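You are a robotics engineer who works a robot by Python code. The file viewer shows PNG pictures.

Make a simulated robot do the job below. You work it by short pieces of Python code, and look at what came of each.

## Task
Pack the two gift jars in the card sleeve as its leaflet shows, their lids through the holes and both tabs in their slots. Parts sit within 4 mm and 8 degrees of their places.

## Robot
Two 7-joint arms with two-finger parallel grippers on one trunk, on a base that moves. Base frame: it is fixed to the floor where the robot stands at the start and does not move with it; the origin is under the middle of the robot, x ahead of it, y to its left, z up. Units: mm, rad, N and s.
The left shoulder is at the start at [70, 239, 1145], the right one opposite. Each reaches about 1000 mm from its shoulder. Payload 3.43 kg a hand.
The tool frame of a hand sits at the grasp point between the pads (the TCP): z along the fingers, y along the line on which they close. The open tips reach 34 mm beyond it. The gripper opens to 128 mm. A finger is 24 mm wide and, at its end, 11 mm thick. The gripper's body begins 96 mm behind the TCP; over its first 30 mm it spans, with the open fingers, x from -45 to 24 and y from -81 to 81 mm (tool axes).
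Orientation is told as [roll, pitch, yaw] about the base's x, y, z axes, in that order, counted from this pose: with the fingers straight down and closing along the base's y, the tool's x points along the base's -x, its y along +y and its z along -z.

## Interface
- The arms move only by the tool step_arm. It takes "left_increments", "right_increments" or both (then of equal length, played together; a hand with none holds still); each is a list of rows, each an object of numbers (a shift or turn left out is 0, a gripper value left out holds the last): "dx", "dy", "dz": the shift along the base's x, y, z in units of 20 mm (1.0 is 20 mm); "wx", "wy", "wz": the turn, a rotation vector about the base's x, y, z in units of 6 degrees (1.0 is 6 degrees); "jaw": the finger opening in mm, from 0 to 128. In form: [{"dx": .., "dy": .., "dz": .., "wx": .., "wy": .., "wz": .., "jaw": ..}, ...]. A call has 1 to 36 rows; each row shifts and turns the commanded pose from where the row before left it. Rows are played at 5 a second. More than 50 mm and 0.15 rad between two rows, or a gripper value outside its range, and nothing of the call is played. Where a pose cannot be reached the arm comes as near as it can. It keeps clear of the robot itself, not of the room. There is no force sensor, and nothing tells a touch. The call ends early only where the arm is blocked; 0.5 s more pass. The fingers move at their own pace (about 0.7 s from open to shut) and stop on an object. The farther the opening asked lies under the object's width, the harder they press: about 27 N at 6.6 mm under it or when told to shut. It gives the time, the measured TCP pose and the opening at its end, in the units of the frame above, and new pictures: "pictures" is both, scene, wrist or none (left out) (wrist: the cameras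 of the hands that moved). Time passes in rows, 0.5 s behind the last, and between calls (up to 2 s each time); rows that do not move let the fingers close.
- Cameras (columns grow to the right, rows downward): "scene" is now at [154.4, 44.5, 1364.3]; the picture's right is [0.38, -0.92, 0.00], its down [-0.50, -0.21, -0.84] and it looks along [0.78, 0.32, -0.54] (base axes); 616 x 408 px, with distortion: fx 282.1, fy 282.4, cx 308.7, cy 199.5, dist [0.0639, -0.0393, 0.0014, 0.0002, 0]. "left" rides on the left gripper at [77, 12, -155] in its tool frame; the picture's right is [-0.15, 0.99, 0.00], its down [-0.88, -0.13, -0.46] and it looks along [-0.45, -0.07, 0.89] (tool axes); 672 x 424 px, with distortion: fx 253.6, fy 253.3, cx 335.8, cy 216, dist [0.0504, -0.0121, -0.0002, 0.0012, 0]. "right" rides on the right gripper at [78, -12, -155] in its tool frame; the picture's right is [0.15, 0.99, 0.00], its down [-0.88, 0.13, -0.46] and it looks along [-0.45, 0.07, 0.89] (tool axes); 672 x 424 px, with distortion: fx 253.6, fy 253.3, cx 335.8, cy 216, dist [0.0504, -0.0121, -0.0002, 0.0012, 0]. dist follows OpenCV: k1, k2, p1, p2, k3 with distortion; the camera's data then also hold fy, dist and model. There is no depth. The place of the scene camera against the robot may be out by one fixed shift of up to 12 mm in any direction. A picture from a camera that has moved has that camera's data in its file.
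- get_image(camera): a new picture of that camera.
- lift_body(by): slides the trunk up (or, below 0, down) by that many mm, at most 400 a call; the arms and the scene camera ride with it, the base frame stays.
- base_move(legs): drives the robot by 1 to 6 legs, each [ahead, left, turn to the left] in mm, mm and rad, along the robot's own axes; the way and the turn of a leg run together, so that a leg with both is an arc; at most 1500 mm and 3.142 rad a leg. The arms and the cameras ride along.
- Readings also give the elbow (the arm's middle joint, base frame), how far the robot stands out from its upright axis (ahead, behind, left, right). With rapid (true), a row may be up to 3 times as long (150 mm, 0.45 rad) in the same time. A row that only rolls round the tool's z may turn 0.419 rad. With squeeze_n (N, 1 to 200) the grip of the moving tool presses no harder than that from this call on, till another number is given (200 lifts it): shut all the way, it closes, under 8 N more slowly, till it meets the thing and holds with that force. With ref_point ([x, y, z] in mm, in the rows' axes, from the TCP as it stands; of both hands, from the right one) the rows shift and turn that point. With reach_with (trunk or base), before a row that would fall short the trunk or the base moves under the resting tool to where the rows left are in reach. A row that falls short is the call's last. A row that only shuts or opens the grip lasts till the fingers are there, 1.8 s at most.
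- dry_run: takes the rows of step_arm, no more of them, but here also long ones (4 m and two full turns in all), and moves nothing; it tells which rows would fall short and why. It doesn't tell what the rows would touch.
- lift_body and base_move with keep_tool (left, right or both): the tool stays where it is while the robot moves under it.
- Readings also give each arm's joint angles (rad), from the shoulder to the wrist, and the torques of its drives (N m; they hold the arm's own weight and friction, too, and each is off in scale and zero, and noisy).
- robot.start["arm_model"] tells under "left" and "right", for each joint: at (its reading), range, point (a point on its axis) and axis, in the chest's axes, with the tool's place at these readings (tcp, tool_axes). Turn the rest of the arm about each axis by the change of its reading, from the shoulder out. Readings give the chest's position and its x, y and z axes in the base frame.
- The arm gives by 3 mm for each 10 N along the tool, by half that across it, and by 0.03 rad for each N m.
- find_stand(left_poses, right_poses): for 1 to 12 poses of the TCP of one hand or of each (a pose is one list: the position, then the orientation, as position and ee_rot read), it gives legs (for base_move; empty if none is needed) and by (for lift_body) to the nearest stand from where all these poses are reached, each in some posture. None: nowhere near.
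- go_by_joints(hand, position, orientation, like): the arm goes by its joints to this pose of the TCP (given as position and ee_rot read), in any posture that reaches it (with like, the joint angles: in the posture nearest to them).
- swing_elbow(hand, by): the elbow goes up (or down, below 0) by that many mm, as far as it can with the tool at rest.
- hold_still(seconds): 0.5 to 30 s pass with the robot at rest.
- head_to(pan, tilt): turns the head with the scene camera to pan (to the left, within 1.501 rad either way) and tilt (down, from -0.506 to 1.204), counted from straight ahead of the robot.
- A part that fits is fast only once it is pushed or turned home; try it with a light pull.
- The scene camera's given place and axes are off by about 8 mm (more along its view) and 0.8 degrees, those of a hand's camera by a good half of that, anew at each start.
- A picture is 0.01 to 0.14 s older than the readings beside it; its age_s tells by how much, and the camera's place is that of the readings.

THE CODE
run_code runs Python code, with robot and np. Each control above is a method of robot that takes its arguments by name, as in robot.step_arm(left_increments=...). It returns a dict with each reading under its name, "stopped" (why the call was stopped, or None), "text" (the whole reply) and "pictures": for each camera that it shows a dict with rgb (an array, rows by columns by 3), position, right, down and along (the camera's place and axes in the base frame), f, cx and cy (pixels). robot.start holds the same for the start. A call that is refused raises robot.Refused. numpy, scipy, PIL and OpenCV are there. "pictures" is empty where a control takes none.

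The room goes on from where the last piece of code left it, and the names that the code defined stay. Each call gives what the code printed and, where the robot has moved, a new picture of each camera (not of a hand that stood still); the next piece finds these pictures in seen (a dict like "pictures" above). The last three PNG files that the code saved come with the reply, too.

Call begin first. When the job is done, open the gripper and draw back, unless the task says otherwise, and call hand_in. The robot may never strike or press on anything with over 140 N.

Request:
begin()

```text
The code runs in /workdir/runs/start0.
clock: 0.0
left_position: [376.3, 499.3, 1094.0]
left_ee_rot: [0.0, -0.001, 0.001]
left_opening: 127.9
left_joint angles: [0.23, 1.981, 0.003, 2.117, 2.039, -1.566, 0.499]
left_joint torques: [5.5, 17.81, 9.06, -2.01, 0.05, -0.25, 0.03]
left_elbow: [61.9, 632.3, 1314.1]
right_position: [518.5, 61.4, 1100.3]
right_ee_rot: [-0.001, 0.002, 0.0]
right_opening: 128.2
right_joint angles: [1.726, 0.113, -1.234, 1.656, -1.379, 1.904, -1.541]
right_joint torques: [24.54, 3.33, 9.51, -1.01, -0.03, -0.48, 0.02]
right_elbow: [493.1, -261.1, 1222.5]
trunk travel left (down, up): [-625.0, 315.0]
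robot x, y, heading: [-1.2, 0.6, 0.008]
stands out: [585.0, 299.0, 720.0, 322.0]
chest position: [3.6, 2.3, 1144.4]
chest axes: [[1.0, 0.0, -0.0031], [0.0, 1.0, -0.0021], [0.0031, 0.0021, 1.0]]
head pan, tilt: [0.394, 0.564]
at 0 s; pictures: scene, right, left
```

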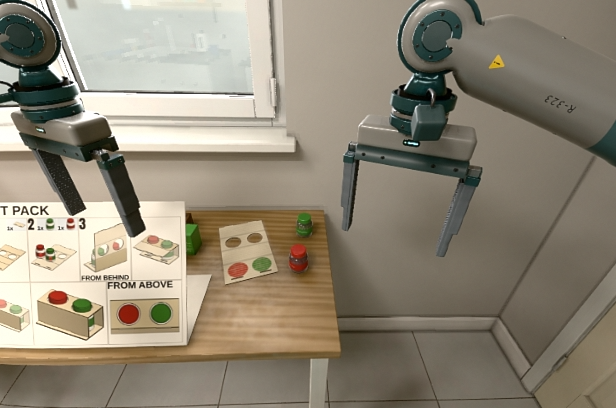

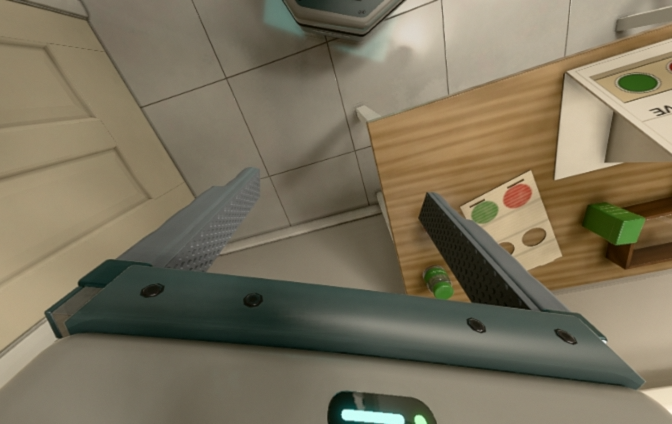

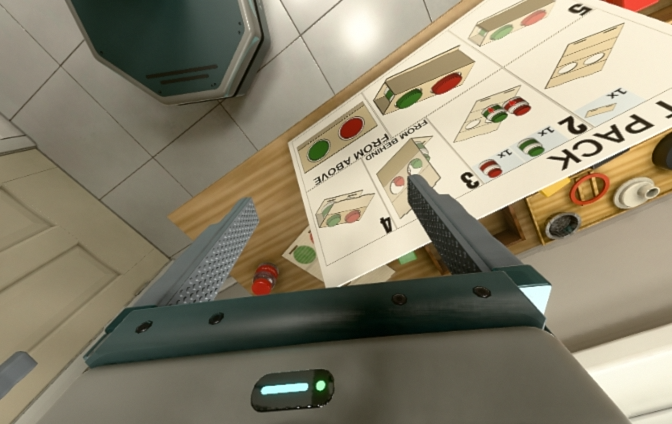

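```python
from PIL import Image
import cv2
print(robot.start.keys())
for k,v in robot.start['pictures'].items():
    print(k,{a:b for a,b in v.items() if a!='rgb'})
print(robot.start['arm_model'])
r=robot.head_to(pan=0.85,tilt=0.6)
print(r['text'])
def save(p,name,s=2,crop=None):
    a=p['rgb']
    if crop: a=a[crop[1]:crop[3],crop[0]:crop[2]]
    Image.fromarray(a).resize((int(a.shape[1]*s),int(a.shape[0]*s)),Image.LANCZOS).save(name)
save(r['pictures']['scene'],'a.png',2.5)
```

```text
dict_keys(['stopped', 'text', 'clock', 'left_position', 'left_ee_rot', 'left_opening', 'left_joint angles', 'left_joint torques', 'left_elbow', 'right_position', 'right_ee_rot', 'right_opening', 'right_joint angles', 'right_joint torques', 'right_elbow', 'trunk travel left (down, up)', 'robot x, y, heading', 'stands out', 'chest position', 'chest axes', 'head pan, tilt', 'pictures', 'arm_model'])
scene {'position': array([ 154.4,   44.5, 1364.3]), 'right': array([ 3.846e-01, -9.231e-01,  7.000e-04]), 'down': array([-0.4958, -0.2072, -0.8433]), 'along': array([ 0.7786,  0.324 , -0.5374]), 'f': 282.1, 'cx': 308.7, 'cy': 199.5, 'fy': 282.4, 'dist': array([ 0.0639, -0.0393,  0.0014,  0.0002,  0.    ]), 'model': 'radial', 'age_s': 0.115}
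right {'position': array([ 441.2,   50.2, 1257.2]), 'right': array([-1.463e-01,  9.892e-01, -8.000e-04]), 'down': array([0.8813, 0.1307, 0.4541]), 'along': array([ 0.4493,  0.0657, -0.891 ]), 'f': 253.6, 'cx': 335.8, 'cy': 216.0, 'fy': 253.3, 'dist': array([ 0.0504, -0.0121, -0.0002,  0.0012,  0.    ]), 'model': 'radial', 'age_s': 0.123}
left {'position': array([ 299.7,  510.4, 1248.7]), 'right': array([ 1.446e-01,  9.895e-01, -7.000e-04]), 'down': array([ 0.8802, -0.1283,  0.457 ]), 'along': array([ 0.4521, -0.0667, -0.8895]), 'f': 253.6, 'cx': 335.8, 'cy': 216.0, 'fy': 253.3, 'dist': array([ 0.0504, -0.0121, -0.0002,  0.0012,  0.    ]), 'model': 'radial', 'age_s': 0.124}
{'left': {'at': [0.23073, 1.98147, 0.00349, 2.11761, 2.0382, -1.56539, 0.49864], 'range': [[-1.15192, 2.96706], [-0.40143, 2.56563], [-2.56563, 2.56563], [0.03491, 2.51327], [-2.86234, 2.86234], [-2.00713, 2.00713], [-3.00197, 3.00197]], 'point': [[66.4, 160.9, 0.9], [66.4, 237.1, 1.1], [54.5, 354.8, 51.2], [58.5, 629.5, 175.9], [167.0, 603.5, 190.5], [368.1, 494.1, 190.0], [368.4, 494.3, 135.0]], 'axis': [[0.0, -1.0, -0.0021], [0.9728, -0.0005, 0.2318], [0.0925, -0.9161, -0.3902], [0.2159, 0.401, -0.8903], [-0.8784, 0.478, 0.0023], [-0.478, -0.8784, -0.0055], [-0.0054, -0.0033, 1.0]], 'slides': [False, False, False, False, False, False, False], 'tcp': [369.3, 494.9, -46.0], 'tool_axes': [[-1.0, -0.0003, -0.0054], [-0.0003, 1.0, 0.0033], [0.0054, 0.0033, -1.0]]}, 'right': {'at': [1.72665, 0.11397, -1.23412, 1.65667, -1.37829, 1.90485, -1.54025], 'range': [[-1.15192, 2.96706], [-0.40143, 2.56563], [-2.56563, 2.56563], [0.03491, 2.51327], [-2.86234, 2.86234], [-2.00713, 2.00713], [-3.00197, 3.00197]], 'point': [[66.4, -165.7, 0.2], [66.4, -241.8, 0.1], [192.5, -256.5, 20.3], [488.4, -260.1, 78.6], [517.1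, -159.6, 120.3], [510.1, 56.4, 195.9], [510.4, 56.5, 140.9]], 'axis': [[0.0, -1.0, -0.0021], [0.1583, 0.002, -0.9874], [0.981, -0.114, 0.157], [-0.1865, -0.3302, 0.9253], [-0.0307, 0.9433, 0.3304], [-0.9995, -0.0306, -0.0055], [0.0054, 0.0029, -1.0]], 'slides': [False, False, False, False, False, False, False], 'tcp': [511.4, 57.1, -40.1], 'tool_axes': [[-1.0, -0.0001, -0.0054], [-0.0001, 1.0, 0.0029], [0.0054, 0.0029, -1.0]]}}
clock: 1.3
left_position: [376.8, 499.3, 1093.9]
left_ee_rot: [-0.002, 0.0, 0.001]
left_opening: 127.9
left_joint angles: [0.227, 1.981, 0.005, 2.115, 2.039, -1.566, 0.497]
left_joint torques: [5.84, 18.12, 8.97, -2.17, 0.08, -0.22, -0.08]
left_elbow: [61.9, 632.3, 1314.1]
right_position: [518.5, 61.7, 1100.5]
right_ee_rot: [-0.001, 0.002, 0.0]
right_opening: 128.2
right_joint angles: [1.728, 0.113, -1.234, 1.655, -1.377, 1.906, -1.541]
right_joint torques: [24.7, 2.92, 9.72, -1.42, -0.03, -0.42, -0.11]
right_elbow: [492.1, -254.8, 1222.0]
trunk travel left (down, up): [-625.0, 315.0]
robot x, y, heading: [-1.2, 0.6, 0.008]
stands out: [586.0, 299.0, 720.0, 321.0]
chest position: [3.6, 2.3, 1144.4]
chest axes: [[1.0, 0.0, -0.0032], [0.0, 1.0, -0.0021], [0.0032, 0.0021, 1.0]]
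head pan, tilt: [0.85, 0.602]
at 1 s; pictures: scene, a.png
```

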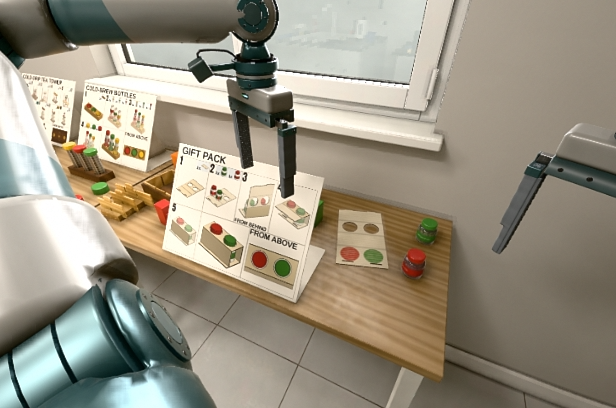

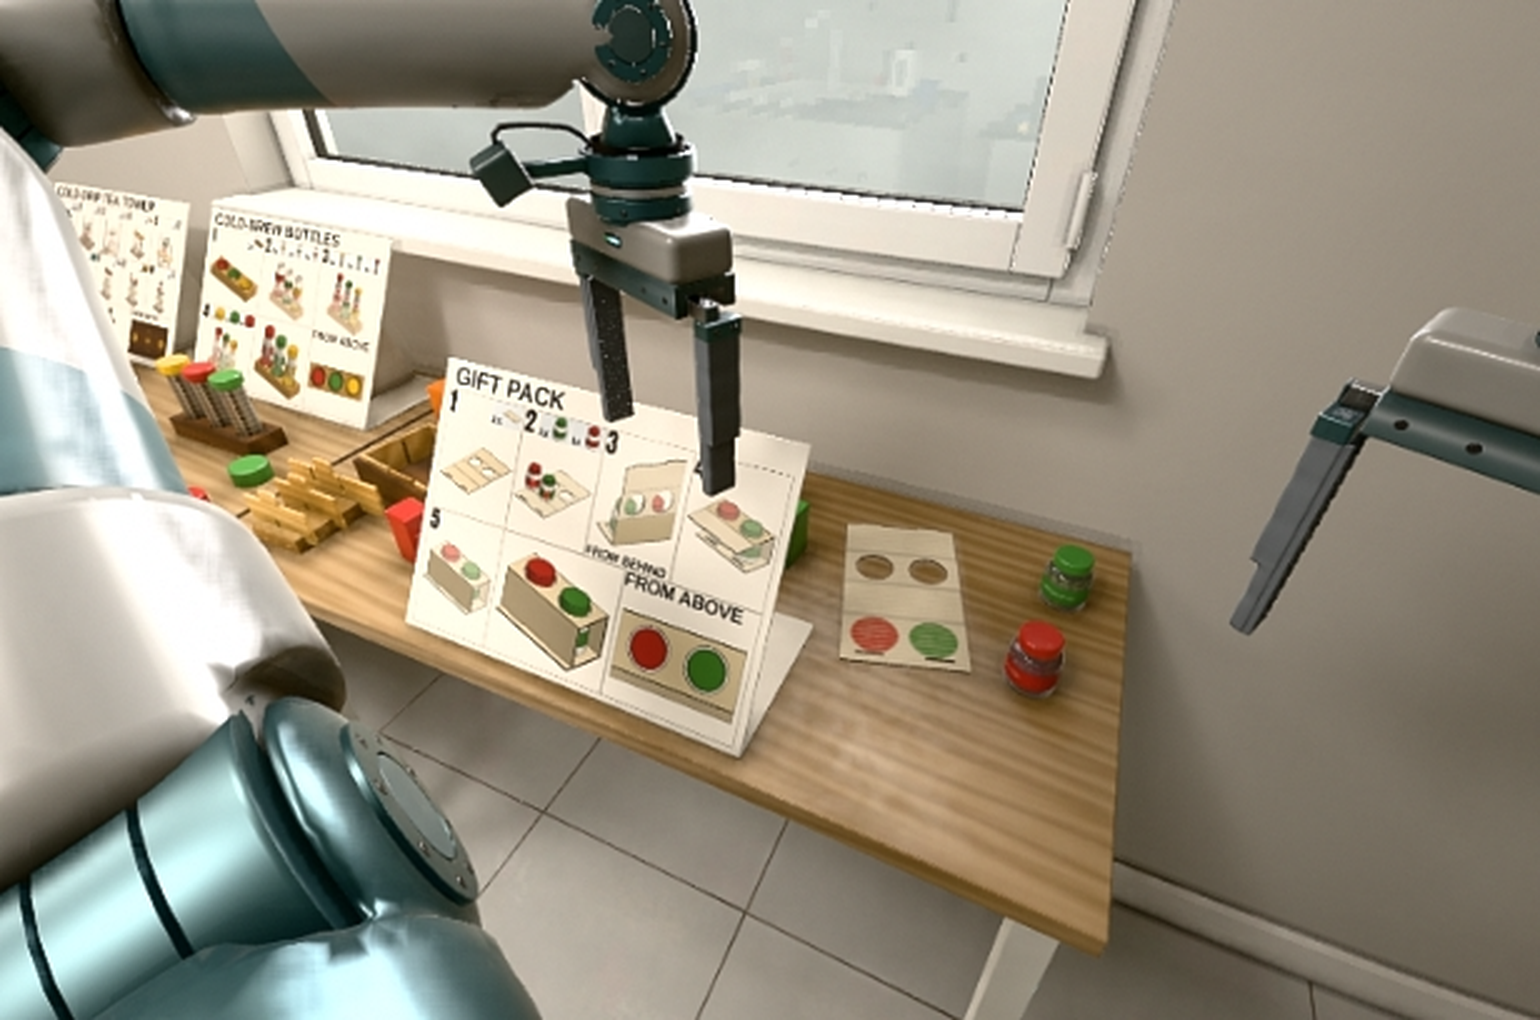

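```python
from scipy.spatial.transform import Rotation as Rot
np.set_printoptions(precision=3,suppress=True,linewidth=160)
R0=np.diag([-1.,1,-1])
def rpy2R(r): return Rot.from_euler('xyz',r).as_matrix()@R0
def R2rpy(R): return Rot.from_matrix(R@R0).as_euler('xyz')
def K(p): return np.array([[p['f'],0,p['cx']],[0,p['fy'],p['cy']],[0,0,1.]])
def Rc(p): return np.array([p['right'],p['down'],p['along']]).T
def ray(p,uv):
    n=cv2.undistortPointsIter(np.array([[uv]],float),K(p),np.array(p['dist']),None,None,(3,50,1e-9))[0,0]
    d=Rc(p)@np.array([n[0],n[1],1.]); return np.array(p['position'],float),d/np.linalg.norm(d)
def onz(p,uv,z):
    o,d=ray(p,uv); return o+d*(z-o[2])/d[2]
def proj(p,X):
    X=np.atleast_2d(np.array(X,float)); Y=(X-p['position'])@Rc(p)
    return cv2.projectPoints(Y,np.zeros(3),np.zeros(3),K(p),np.array(p['dist']))[0][:,0]
def tri(*obs):
    A=np.zeros((3,3));b=np.zeros(3);rs=[]
    for p,uv in obs:
        o,d=ray(p,uv);M=np.eye(3)-np.outer(d,d);A+=M;b+=M@o;rs.append((o,M))
    X=np.linalg.solve(A,b); return X,np.array([np.linalg.norm(M@(X-o)) for o,M in rs])
S0=robot.start['pictures']; S1=r['pictures']['scene']
print('table corner',tri((S0['scene'],(340,352)),(S0['right'],(368,122)),(S0['left'],(168,215)),(S1,(443,377))))
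print('green lid',tri((S0['scene'],(304,217)),(S0['right'],(440,290)),(S1,(429,223))))
print('red dot',tri((S0['scene'],(238,270)),(S0['right'],(517,195)),(S1,(350,254))))
print('green dot',tri((S0['scene'],(262,264)),(S0['right'],(485,211)),(S0['left'],(304,253)),(S1,(373,256))))
print('leaf BR',tri((S0['scene'],(187,346)),(S0['right'],(566,72)),(S0['left'],(289,142)),(S1,(296,302))))
print('leaf TR',tri((S0['scene'],(185,202)),(S0['left'],(326,288)),(S1,(324,178))))
save(S0['left'],'a.png',2.3)
save(S0['right'],'b.png',4,(400,130,672,330))
```

```text
table corner (array([495.317, 115.108, 757.012]), array([2.604, 4.424, 2.716, 3.721]))
green lid (array([788.082, 323.954, 853.04 ]), array([5.857, 4.976, 3.146]))
red dot (array([581.073, 427.646, 790.652]), array([3.473, 2.445, 1.704]))
green dot (array([628.388, 387.684, 779.464]), array([7.507, 2.514, 6.964, 1.873]))
leaf BR (array([375.92 , 413.222, 778.275]), array([0.75 , 3.338, 1.907, 2.017]))
leaf TR (array([ 505.506,  468.969, 1040.055]), array([ 6.995, 10.998,  4.007]))
at 1 s; pictures: a.png, b.png
```

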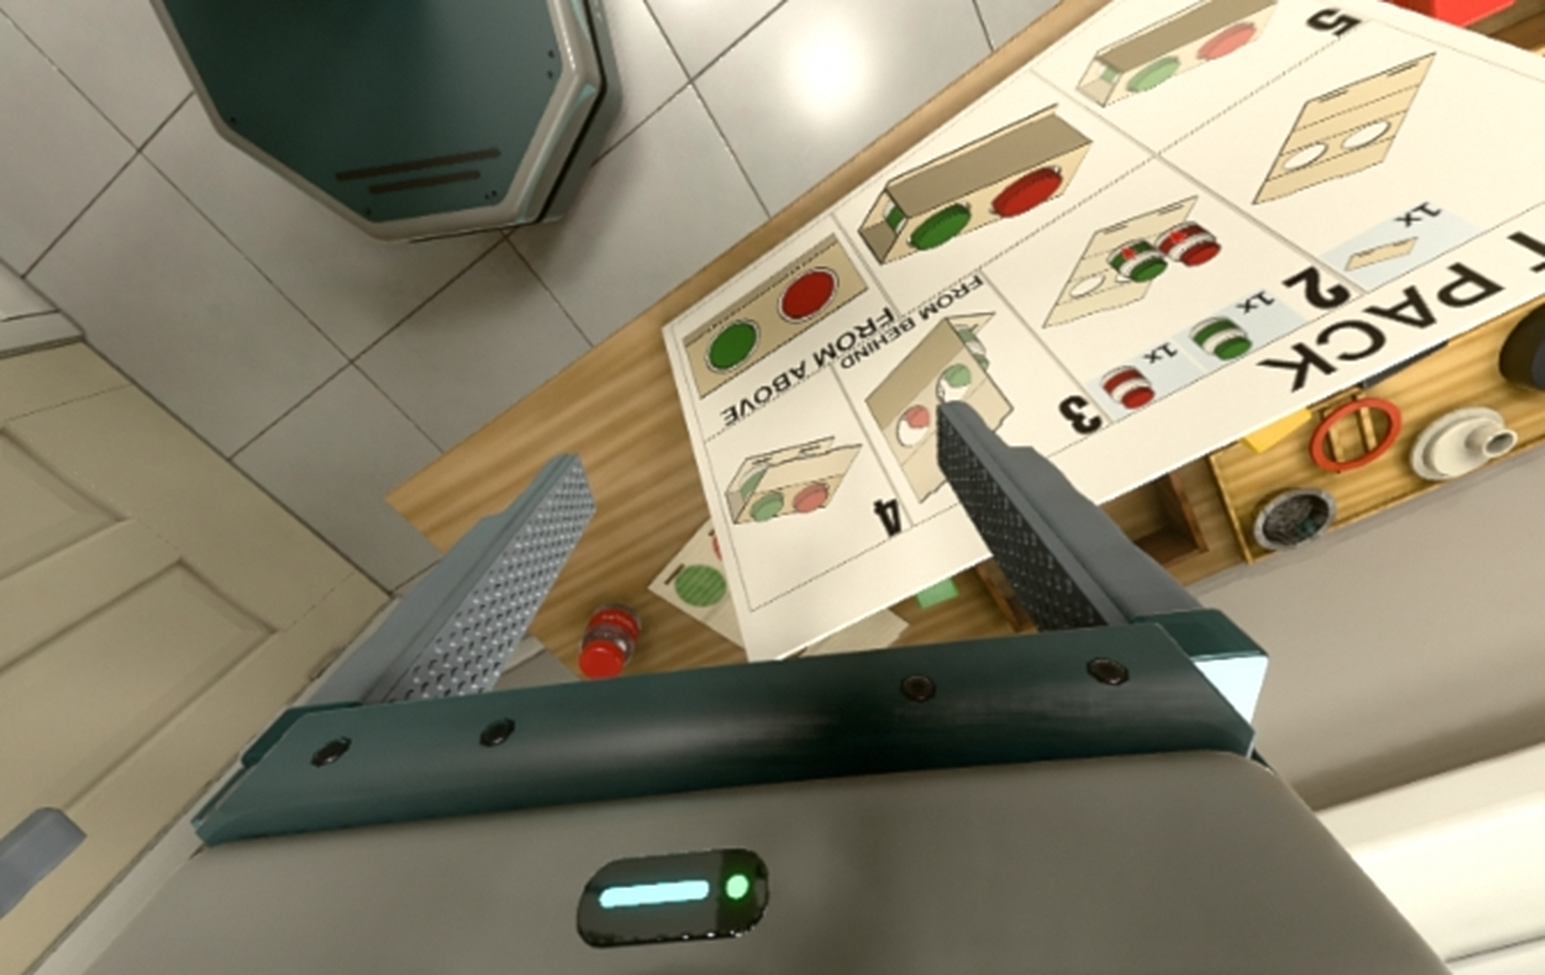

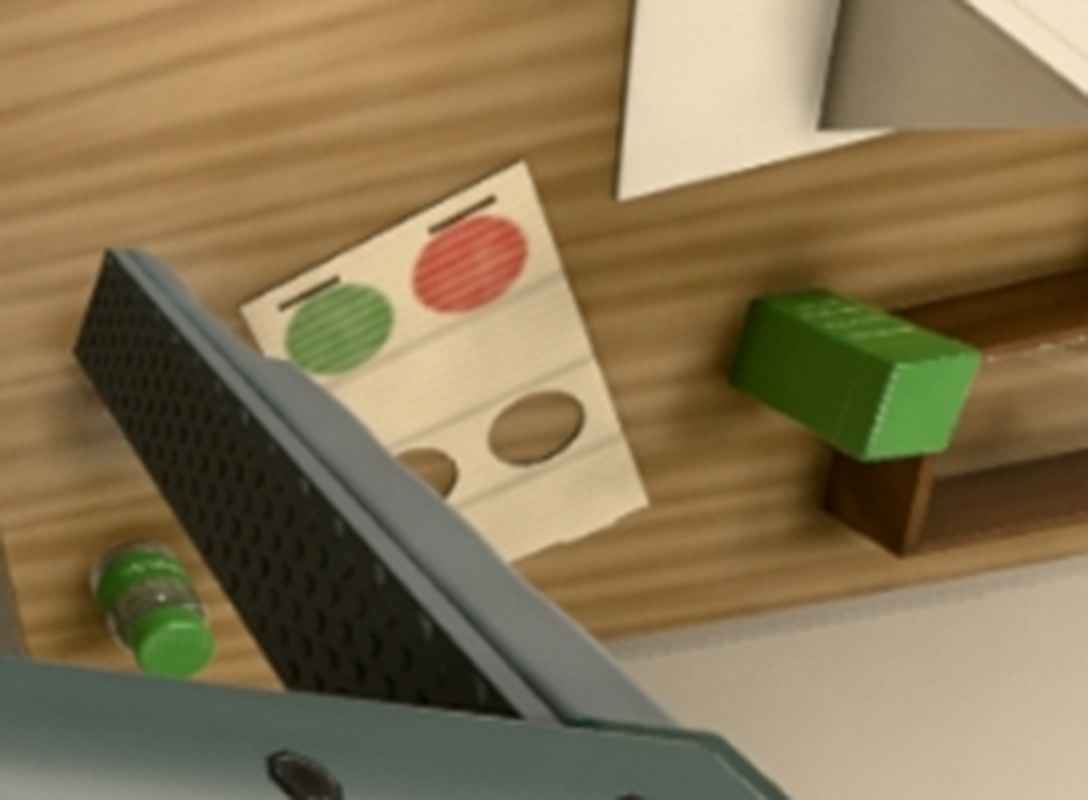

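```python
st={}
def upd(r):
    st.update({k:v for k,v in r.items() if k not in('pictures',)})
    if r.get('stopped'): print('STOPPED:',r['stopped'])
    return r
upd(r)
cmd={}
def pose(h): return np.array(st[h+'_position'],float),rpy2R(st[h+'_ee_rot'])
def rows_between(p0,Ra,p1,Rb,n=None,v=25,w=0.1,jaw=None):
    d=np.array(p1,float)-p0; rv=Rot.from_matrix(Rb@Ra.T).as_rotvec()
    if n is None: n=int(max(1,np.ceil(np.linalg.norm(d)/v),np.ceil(np.linalg.norm(rv)/w)))
    a=d/n/20; b=rv/n/np.radians(6)
    row=dict(dx=float(a[0]),dy=float(a[1]),dz=float(a[2]),wx=float(b[0]),wy=float(b[1]),wz=float(b[2]))
    if jaw is not None: row['jaw']=float(jaw)
    return [dict(row) for _ in range(n)]
def show(h):
    print(h,np.array(st[h+'_position']),np.array(st[h+'_ee_rot']),'open',st[h+'_opening'],'q',st[h+'_joint angles'],'tq',st[h+'_joint torques'],'elb',st[h+'_elbow'])
def move(h,p,R=None,v=25,w=0.1,jaw=None,dry=False,**kw):
    p0,Ra=pose(h)
    if R is None: R=Ra
    rows=rows_between(p0,Ra,p,R,v=v,w=w,jaw=jaw)
    if dry:
        print(robot.dry_run(**{h+'_increments':rows[:36]})['text']); return
    for i in range(0,len(rows),36):
        r=upd(robot.step_arm(**{h+'_increments':rows[i:i+36]},**kw))
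        if r['stopped']: break
    show(h); return r
def snap(c):
    return robot.get_image(camera=c)['pictures'][c]
def Rz(a): return Rot.from_euler('z',a).as_matrix()
def Ry(a): return Rot.from_euler('y',a).as_matrix()
def Rx(a): return Rot.from_euler('x',a).as_matrix()
for uv in [(340,352),(0,358),(326,211)]: print(onz(S0['scene'],uv,772))
for uv in [(443,377),(200,270),(452,218)]: print(onz(S1,uv,772))
for uv in [(296,302),(163,248),(324,249)]: print(onz(S1,uv,772))
Rt=Rz(0.45)@Ry(-0.6)@R0
move('left',[290,570,1110],Rt,dry=True)
```

```text
[489.671 112.694 772.   ]
[205.616 757.502 772.   ]
[964.61 312.83 772.  ]
[487.229 110.832 772.   ]
[249.804 665.964 772.   ]
[970.358 328.762 772.   ]
[379.054 419.13  772.   ]
[205.493 816.497 772.   ]
[551.834 502.061 772.   ]
every row is in reach
at 1 s; pictures: scene
```

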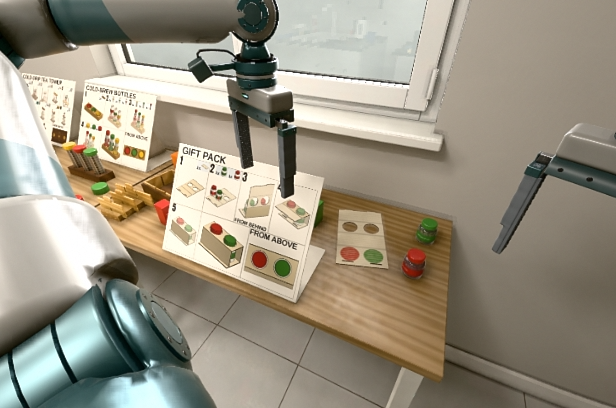

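```python
TH=0.415
Rt=Rz(TH)@Ry(-0.6)@R0
move('left',[290,570,1110],Rt)
move('left',[275,595,1040],Rt)
pL=snap('left')
def rectify(p,O,ex,ey,w,h,s=2.0):
    # plane image: origin O top-left, ex right, ey down, size w,h mm
    xs,ys=np.meshgrid(np.arange(int(w*s))/s,np.arange(int(h*s))/s)
    X=np.array(O,float)+xs[...,None]*np.array(ex)+ys[...,None]*np.array(ey)
    Y=(X-p['position'])@Rc(p)
    x=Y[...,0]/Y[...,2];y=Y[...,1]/Y[...,2];r2=x*x+y*y
    k1,k2,p1,p2,k3=p['dist']; f=1+k1*r2+k2*r2*r2
    u=(x*f+2*p1*x*y+p2*(r2+2*x*x))*p['f']+p['cx'];v=(y*f+p1*(r2+2*y*y)+2*p2*x*y)*p['fy']+p['cy']
    bad=(Y[...,2]<=1)|(r2>3.2); u[bad]=-10
    return cv2.remap(p['rgb'],u.astype(np.float32),v.astype(np.float32),cv2.INTER_CUBIC)
eu=np.array([np.cos(TH),np.sin(TH),0]); ev=np.array([-np.sin(TH),np.cos(TH),0]); ez=np.array([0,0,1.])
up=(135*eu+268*ez);up/=np.linalg.norm(up)
O=np.array([205,816,772.])+up*320+ev*20
Image.fromarray(rectify(pL,O,-ev,-up,480,340,3.2)).save('a.png')
```

```text
left [ 289.2  570.1 1111.3] [ 0.    -0.596  0.411] open 127.9 q [1.148, 2.309, -0.817, 2.447, 1.684, -1.155, 0.745] tq [-8.71, 6.0, 8.84, -2.28, -0.2, 0.16, 0.09] elb [-169.5, 571.3, 1277.1]
left [ 273.9  594.9 1041.8] [ 0.002 -0.604  0.417] open 127.9 q [1.237, 2.342, -1.129, 2.484, 1.475, -1.025, 0.724] tq [-8.37, 4.76, 8.69, -1.04, -0.29, 0.34, 0.04] elb [-187.8, 564.4, 1249.8]
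at 6 s; pictures: scene, left, a.png
```

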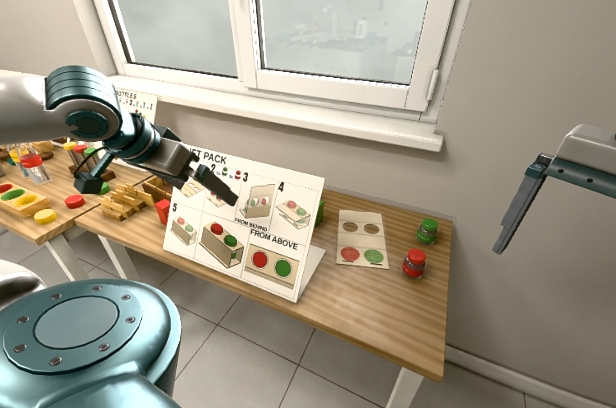

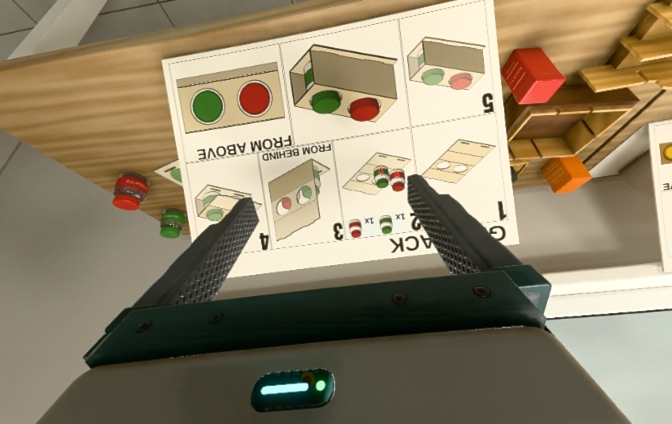

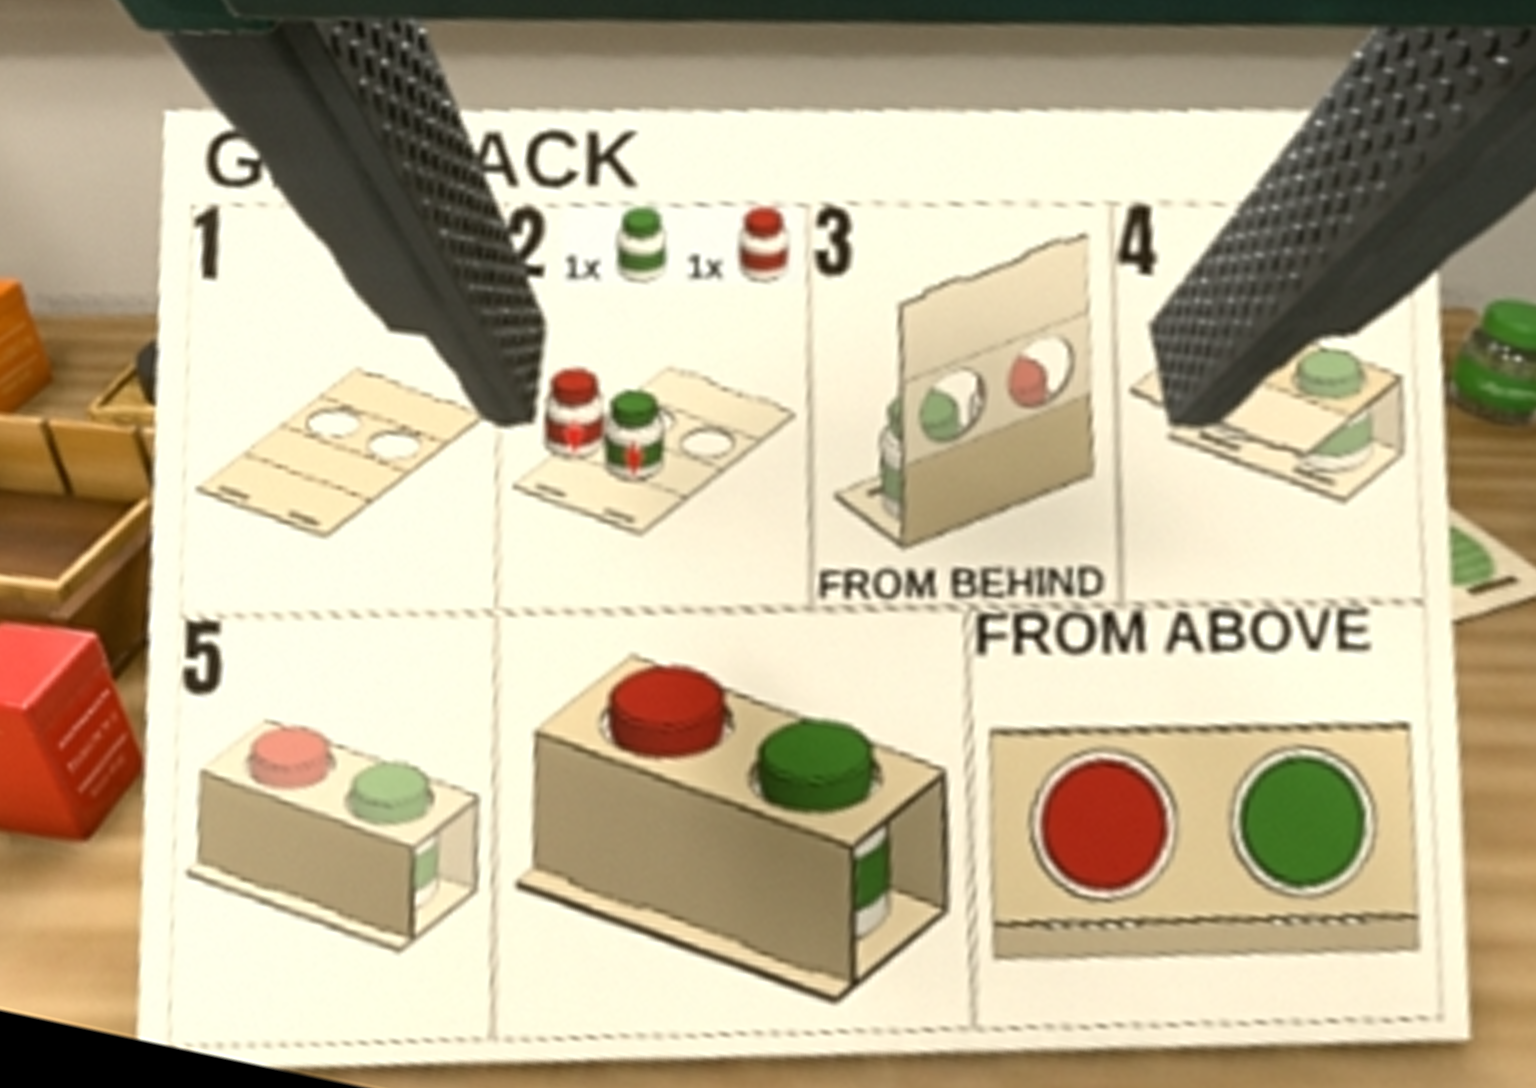

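```python
Rt=Rz(TH)@Ry(-1.0)@R0
move('left',[350,520,1075],Rt)
pL=snap('left')
Image.fromarray(rectify(pL,O-ev*140,-ev,-up,320,220,4.8)).save('a.png')
```

```text
left [ 282.4  586.4 1043.5] [ 0.002 -0.641  0.42 ] open 127.9 q [1.244, 2.328, -1.124, 2.513, 1.424, -1.018, 0.787] tq [-8.52, 4.85, 8.53, -0.86, -0.37, 0.56, 0.0] elb [-181.5, 570.4, 1247.0]
at 6 s; pictures: scene, left, a.png
```

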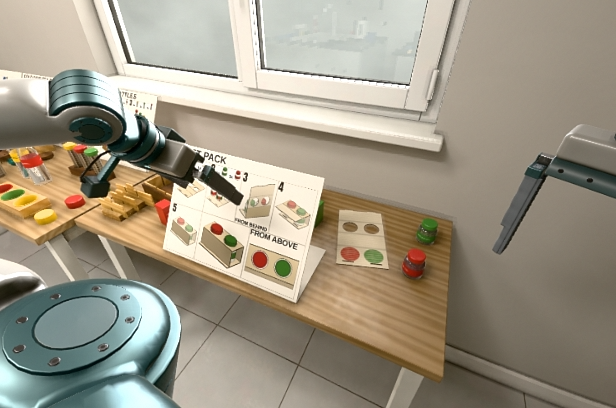

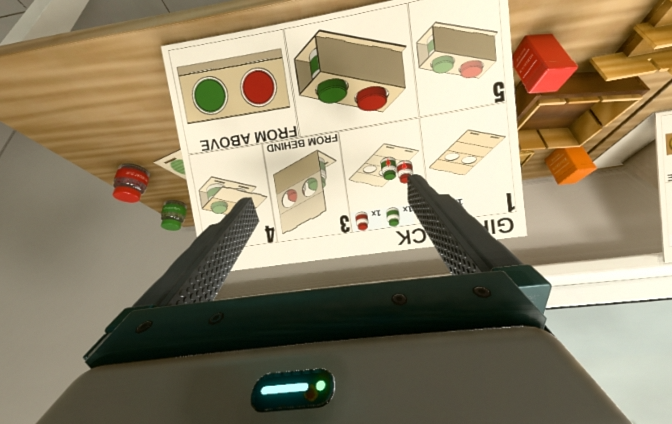

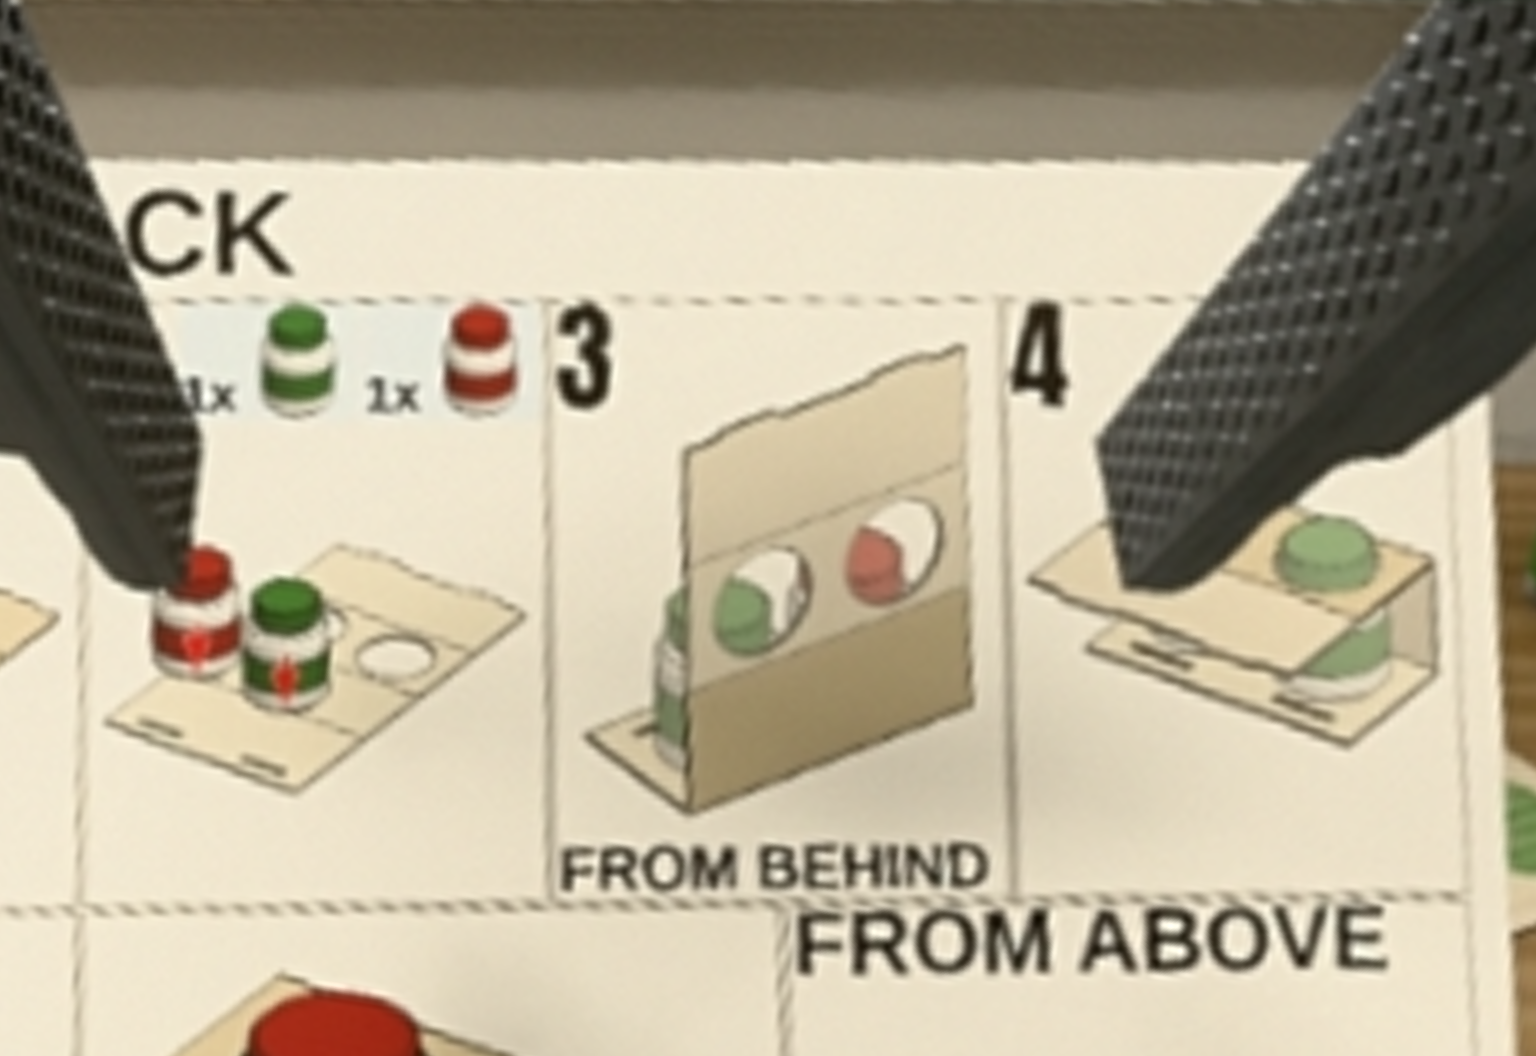

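```python
def move(h,p,R=None,v=25,w=0.1,jaw=None,dry=False,quiet=False,**kw):
    p0,Ra=pose(h)
    if R is None: R=Ra
    rows=rows_between(p0,Ra,p,R,v=v,w=w,jaw=jaw)
    if dry:
        print(robot.dry_run(**{h+'_increments':rows[:36]})['text']); return
    for i in range(0,len(rows),36):
        r=upd(robot.step_arm(**{h+'_increments':rows[i:i+36]},**kw))
        if r['stopped']: break
    p1,R1=pose(h)
    e=np.linalg.norm(p1-p); ea=Rot.from_matrix(R1@R.T).magnitude()
    if e>5 or ea>0.03:
        print('SHORT',e,ea,[l for l in r['text'].split('\n') if not l.split(':')[0] in r])
    if not quiet: show(h)
    return r
move('left',[290,590,1130],Rz(TH)@Ry(-0.3)@R0)
Rt=Rz(TH)@R0
move('right',[720,400,1020],Rt,dry=True)
print(robot.find_stand(right_poses=[[720,400,1020,0,0,TH],[720,480,820,0,0,TH]])['text'])
for uv in [(335,263),(388,268),(381,213),(339,209)]: print(onz(S1,uv,772))
```

```text
left [ 291.   591.7 1129.7] [-0.003 -0.307  0.416] open 127.9 q [0.953, 2.215, -0.639, 2.203, 1.927, -1.414, 0.606] tq [-5.06, 10.53, 8.51, -3.19, -0.09, -0.04, -0.04] elb [-110.6, 596.3, 1306.5]
right hand would fall short: row 10, 11, 12, 13, 14, 15, 16, 17 (row 10: joint 2 at its end (1 is at the shoulder); short by 24.0 mm and 0.035 rad; no clear posture reaches the last pose from here; it does with the base 141.0 mm ahead and 141.0 to the left and the trunk moved by 150.0; with reach_with the robot looks for a place from which the rows are in reach)
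legs: [[150.0, 375.0, 0.0]]
by: 0.0
[537.263 443.292 772.   ]
[632.191 337.355 772.   ]
[817.492 498.17  772.   ]
[726.631 608.305 772.   ]
at 8 s; pictures: scene, left
```

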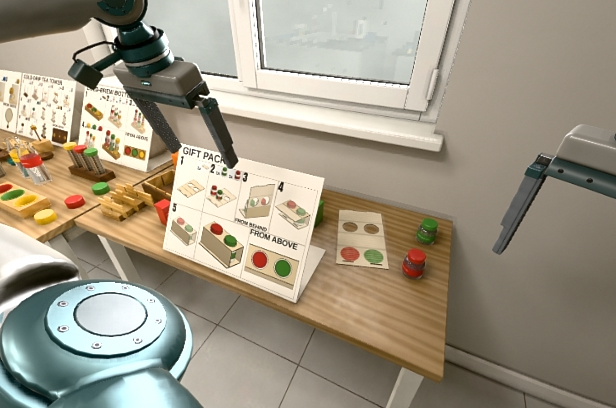

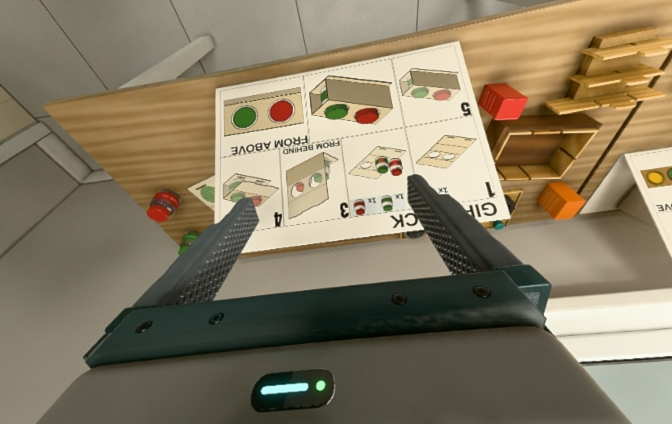

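```python
move('right',[480,-120,1150],R0)
r=upd(robot.base_move(legs=[[150,28,0],[0,0,0.67]]))
print(r['text'])
r=upd(robot.head_to(pan=0.0,tilt=0.75))
save(r['pictures']['scene'],'a.png',2.4)
```

```text
right [ 482.1 -123.4 1151.6] [-0.001  0.002  0.   ] open 128.2 q [2.007, 0.574, -1.433, 1.944, -1.086, 1.772, -1.696] tq [21.08, 0.92, 8.92, -4.4, -0.07, -0.36, -0.12] elb [411.6, -444.6, 1310.0]
clock: 14.4
left_position: [10.0, 671.2, 1131.2]
left_ee_rot: [-0.002, -0.303, 1.092]
left_opening: 127.9
left_joint angles: [0.946, 2.213, -0.632, 2.192, 1.932, -1.419, 0.602]
left_joint torques: [-3.22, 10.71, 8.97, -2.93, -0.12, 0.13, 0.04]
left_elbow: [-310.7, 425.4, 1305.1]
right_position: [606.0, 233.6, 1151.4]
right_ee_rot: [-0.003, 0.003, 0.673]
right_opening: 128.2
right_joint angles: [2.005, 0.574, -1.433, 1.944, -1.086, 1.772, -1.696]
right_joint torques: [21.25, -0.05, 9.27, -3.06, 0.0, -0.51, 0.01]
right_elbow: [746.3, -64.1, 1307.2]
trunk travel left (down, up): [-624.0, 316.0]
robot x, y, heading: [152.5, 30.8, 0.674]
stands out: [528.0, 299.0, 674.0, 514.0]
chest position: [153.0, 31.2, 1143.5]
chest axes: [[0.7813, 0.6241, -0.0021], [-0.6241, 0.7813, -0.0013], [0.0008, 0.0023, 1.0]]
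head pan, tilt: [0.85, 0.602]
at 16 s; pictures: scene, right, left, a.png
```

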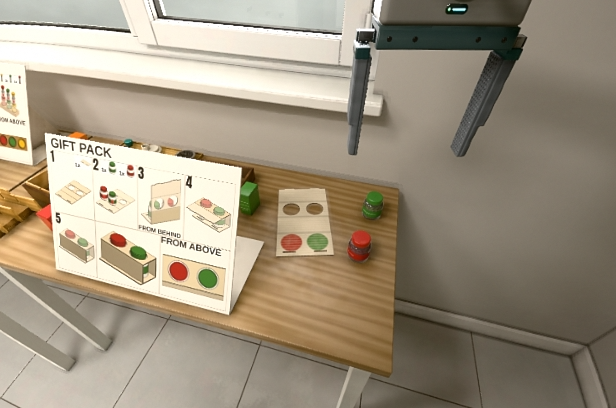

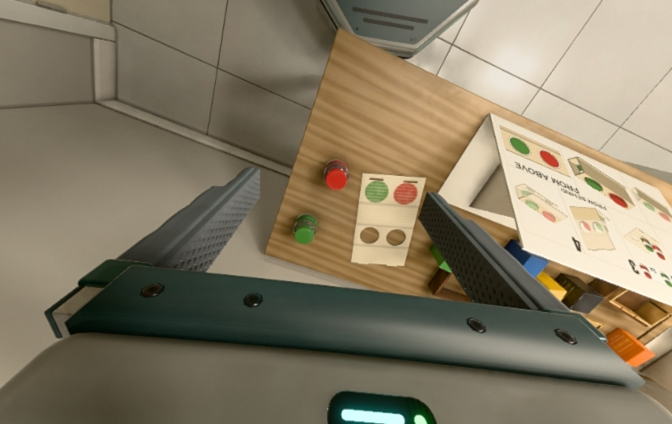

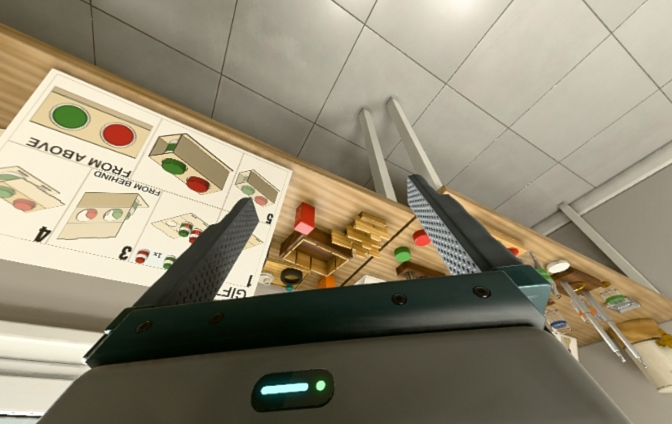

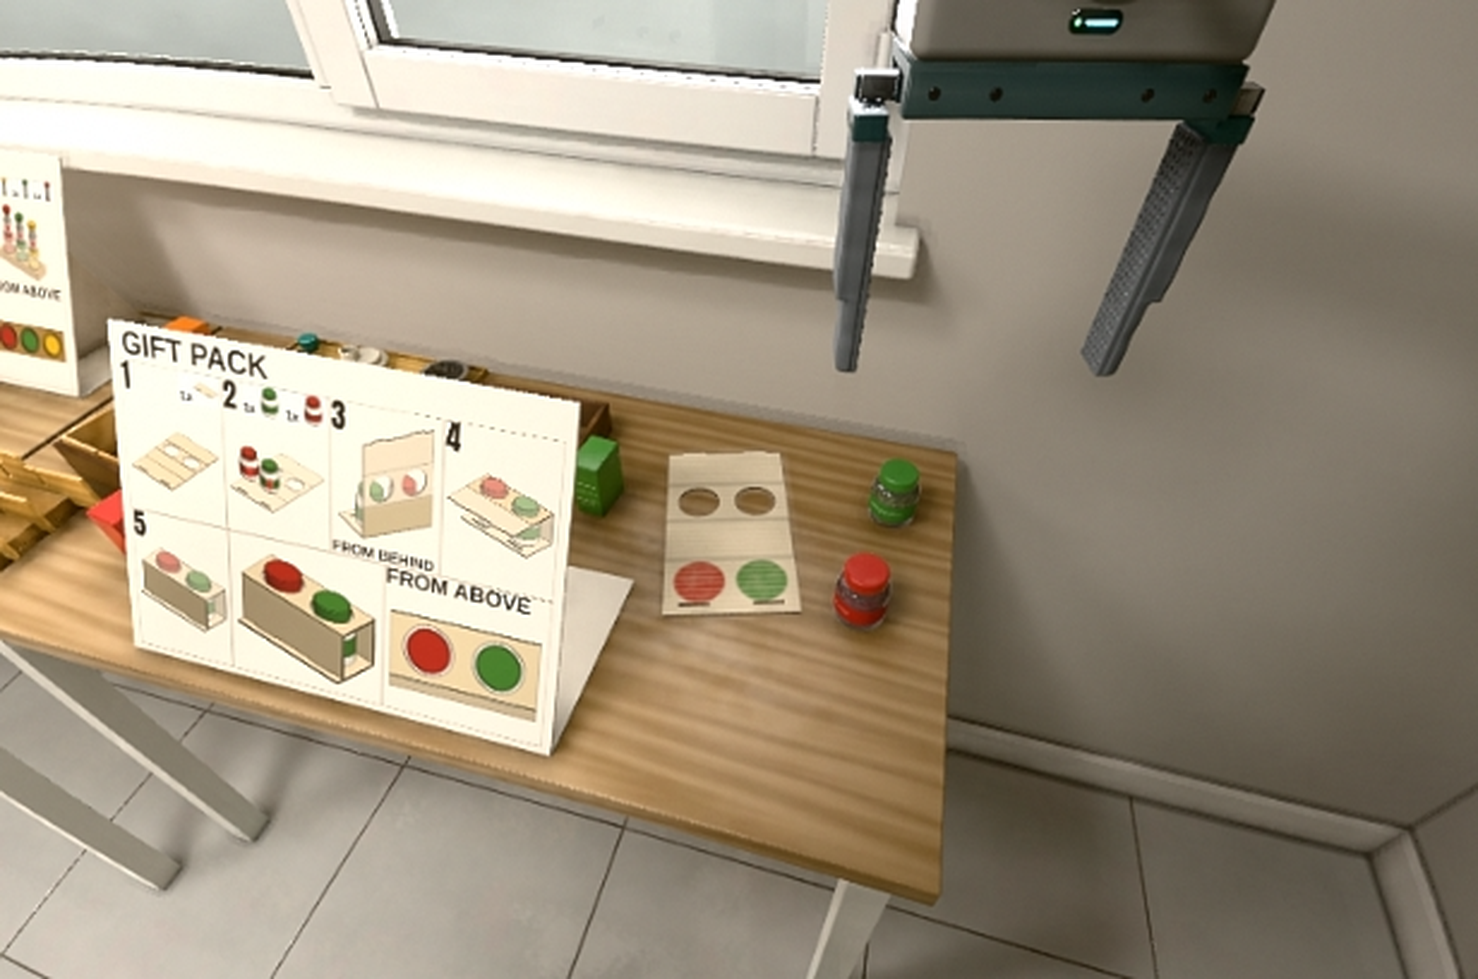

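```python
HS=0.717
Rs=Rz(HS)@R0
move('right',[690,400,1120],Rs)
move('right',[700,440,960],Rs)
A1=snap('right')
move('right',[705,480,900],Rs)
A2=snap('right')
es=np.array([np.cos(HS),np.sin(HS),0]); et=np.array([-np.sin(HS),np.cos(HS),0])
save(A1,'a.png',3.5,(130,0,560,290))
save(A2,'b.png',3.5,(130,0,560,290))
```

```text
right [ 688.8  398.3 1122.1] [ 0.001 -0.002  0.715] open 128.2 q [1.892, 0.276, -1.503, 1.332, -1.302, 1.787, -2.087] tq [27.3, 1.84, 8.88, -1.87, -0.07, -0.45, -0.11] elb [720.8, 66.9, 1277.1]
right [701.4 439.3 958.4] [-0.001  0.004  0.722] open 128.2 q [1.688, 0.22, -1.616, 1.29, -1.456, 1.583, -2.124] tq [28.29, 2.84, 8.8, -0.67, -0.14, -0.53, 0.05] elb [725.7, 97.2, 1188.2]
right [706.  481.1 901.4] [-0.002 -0.001  0.714] open 128.2 q [1.606, 0.113, -1.648, 1.101, -1.51, 1.52, -2.197] tq [29.09, 2.6, 8.13, -0.61, -0.08, -0.52, -0.08] elb [699.5, 139.4, 1153.9]
at 22 s; pictures: scene, right, a.png, b.png
```

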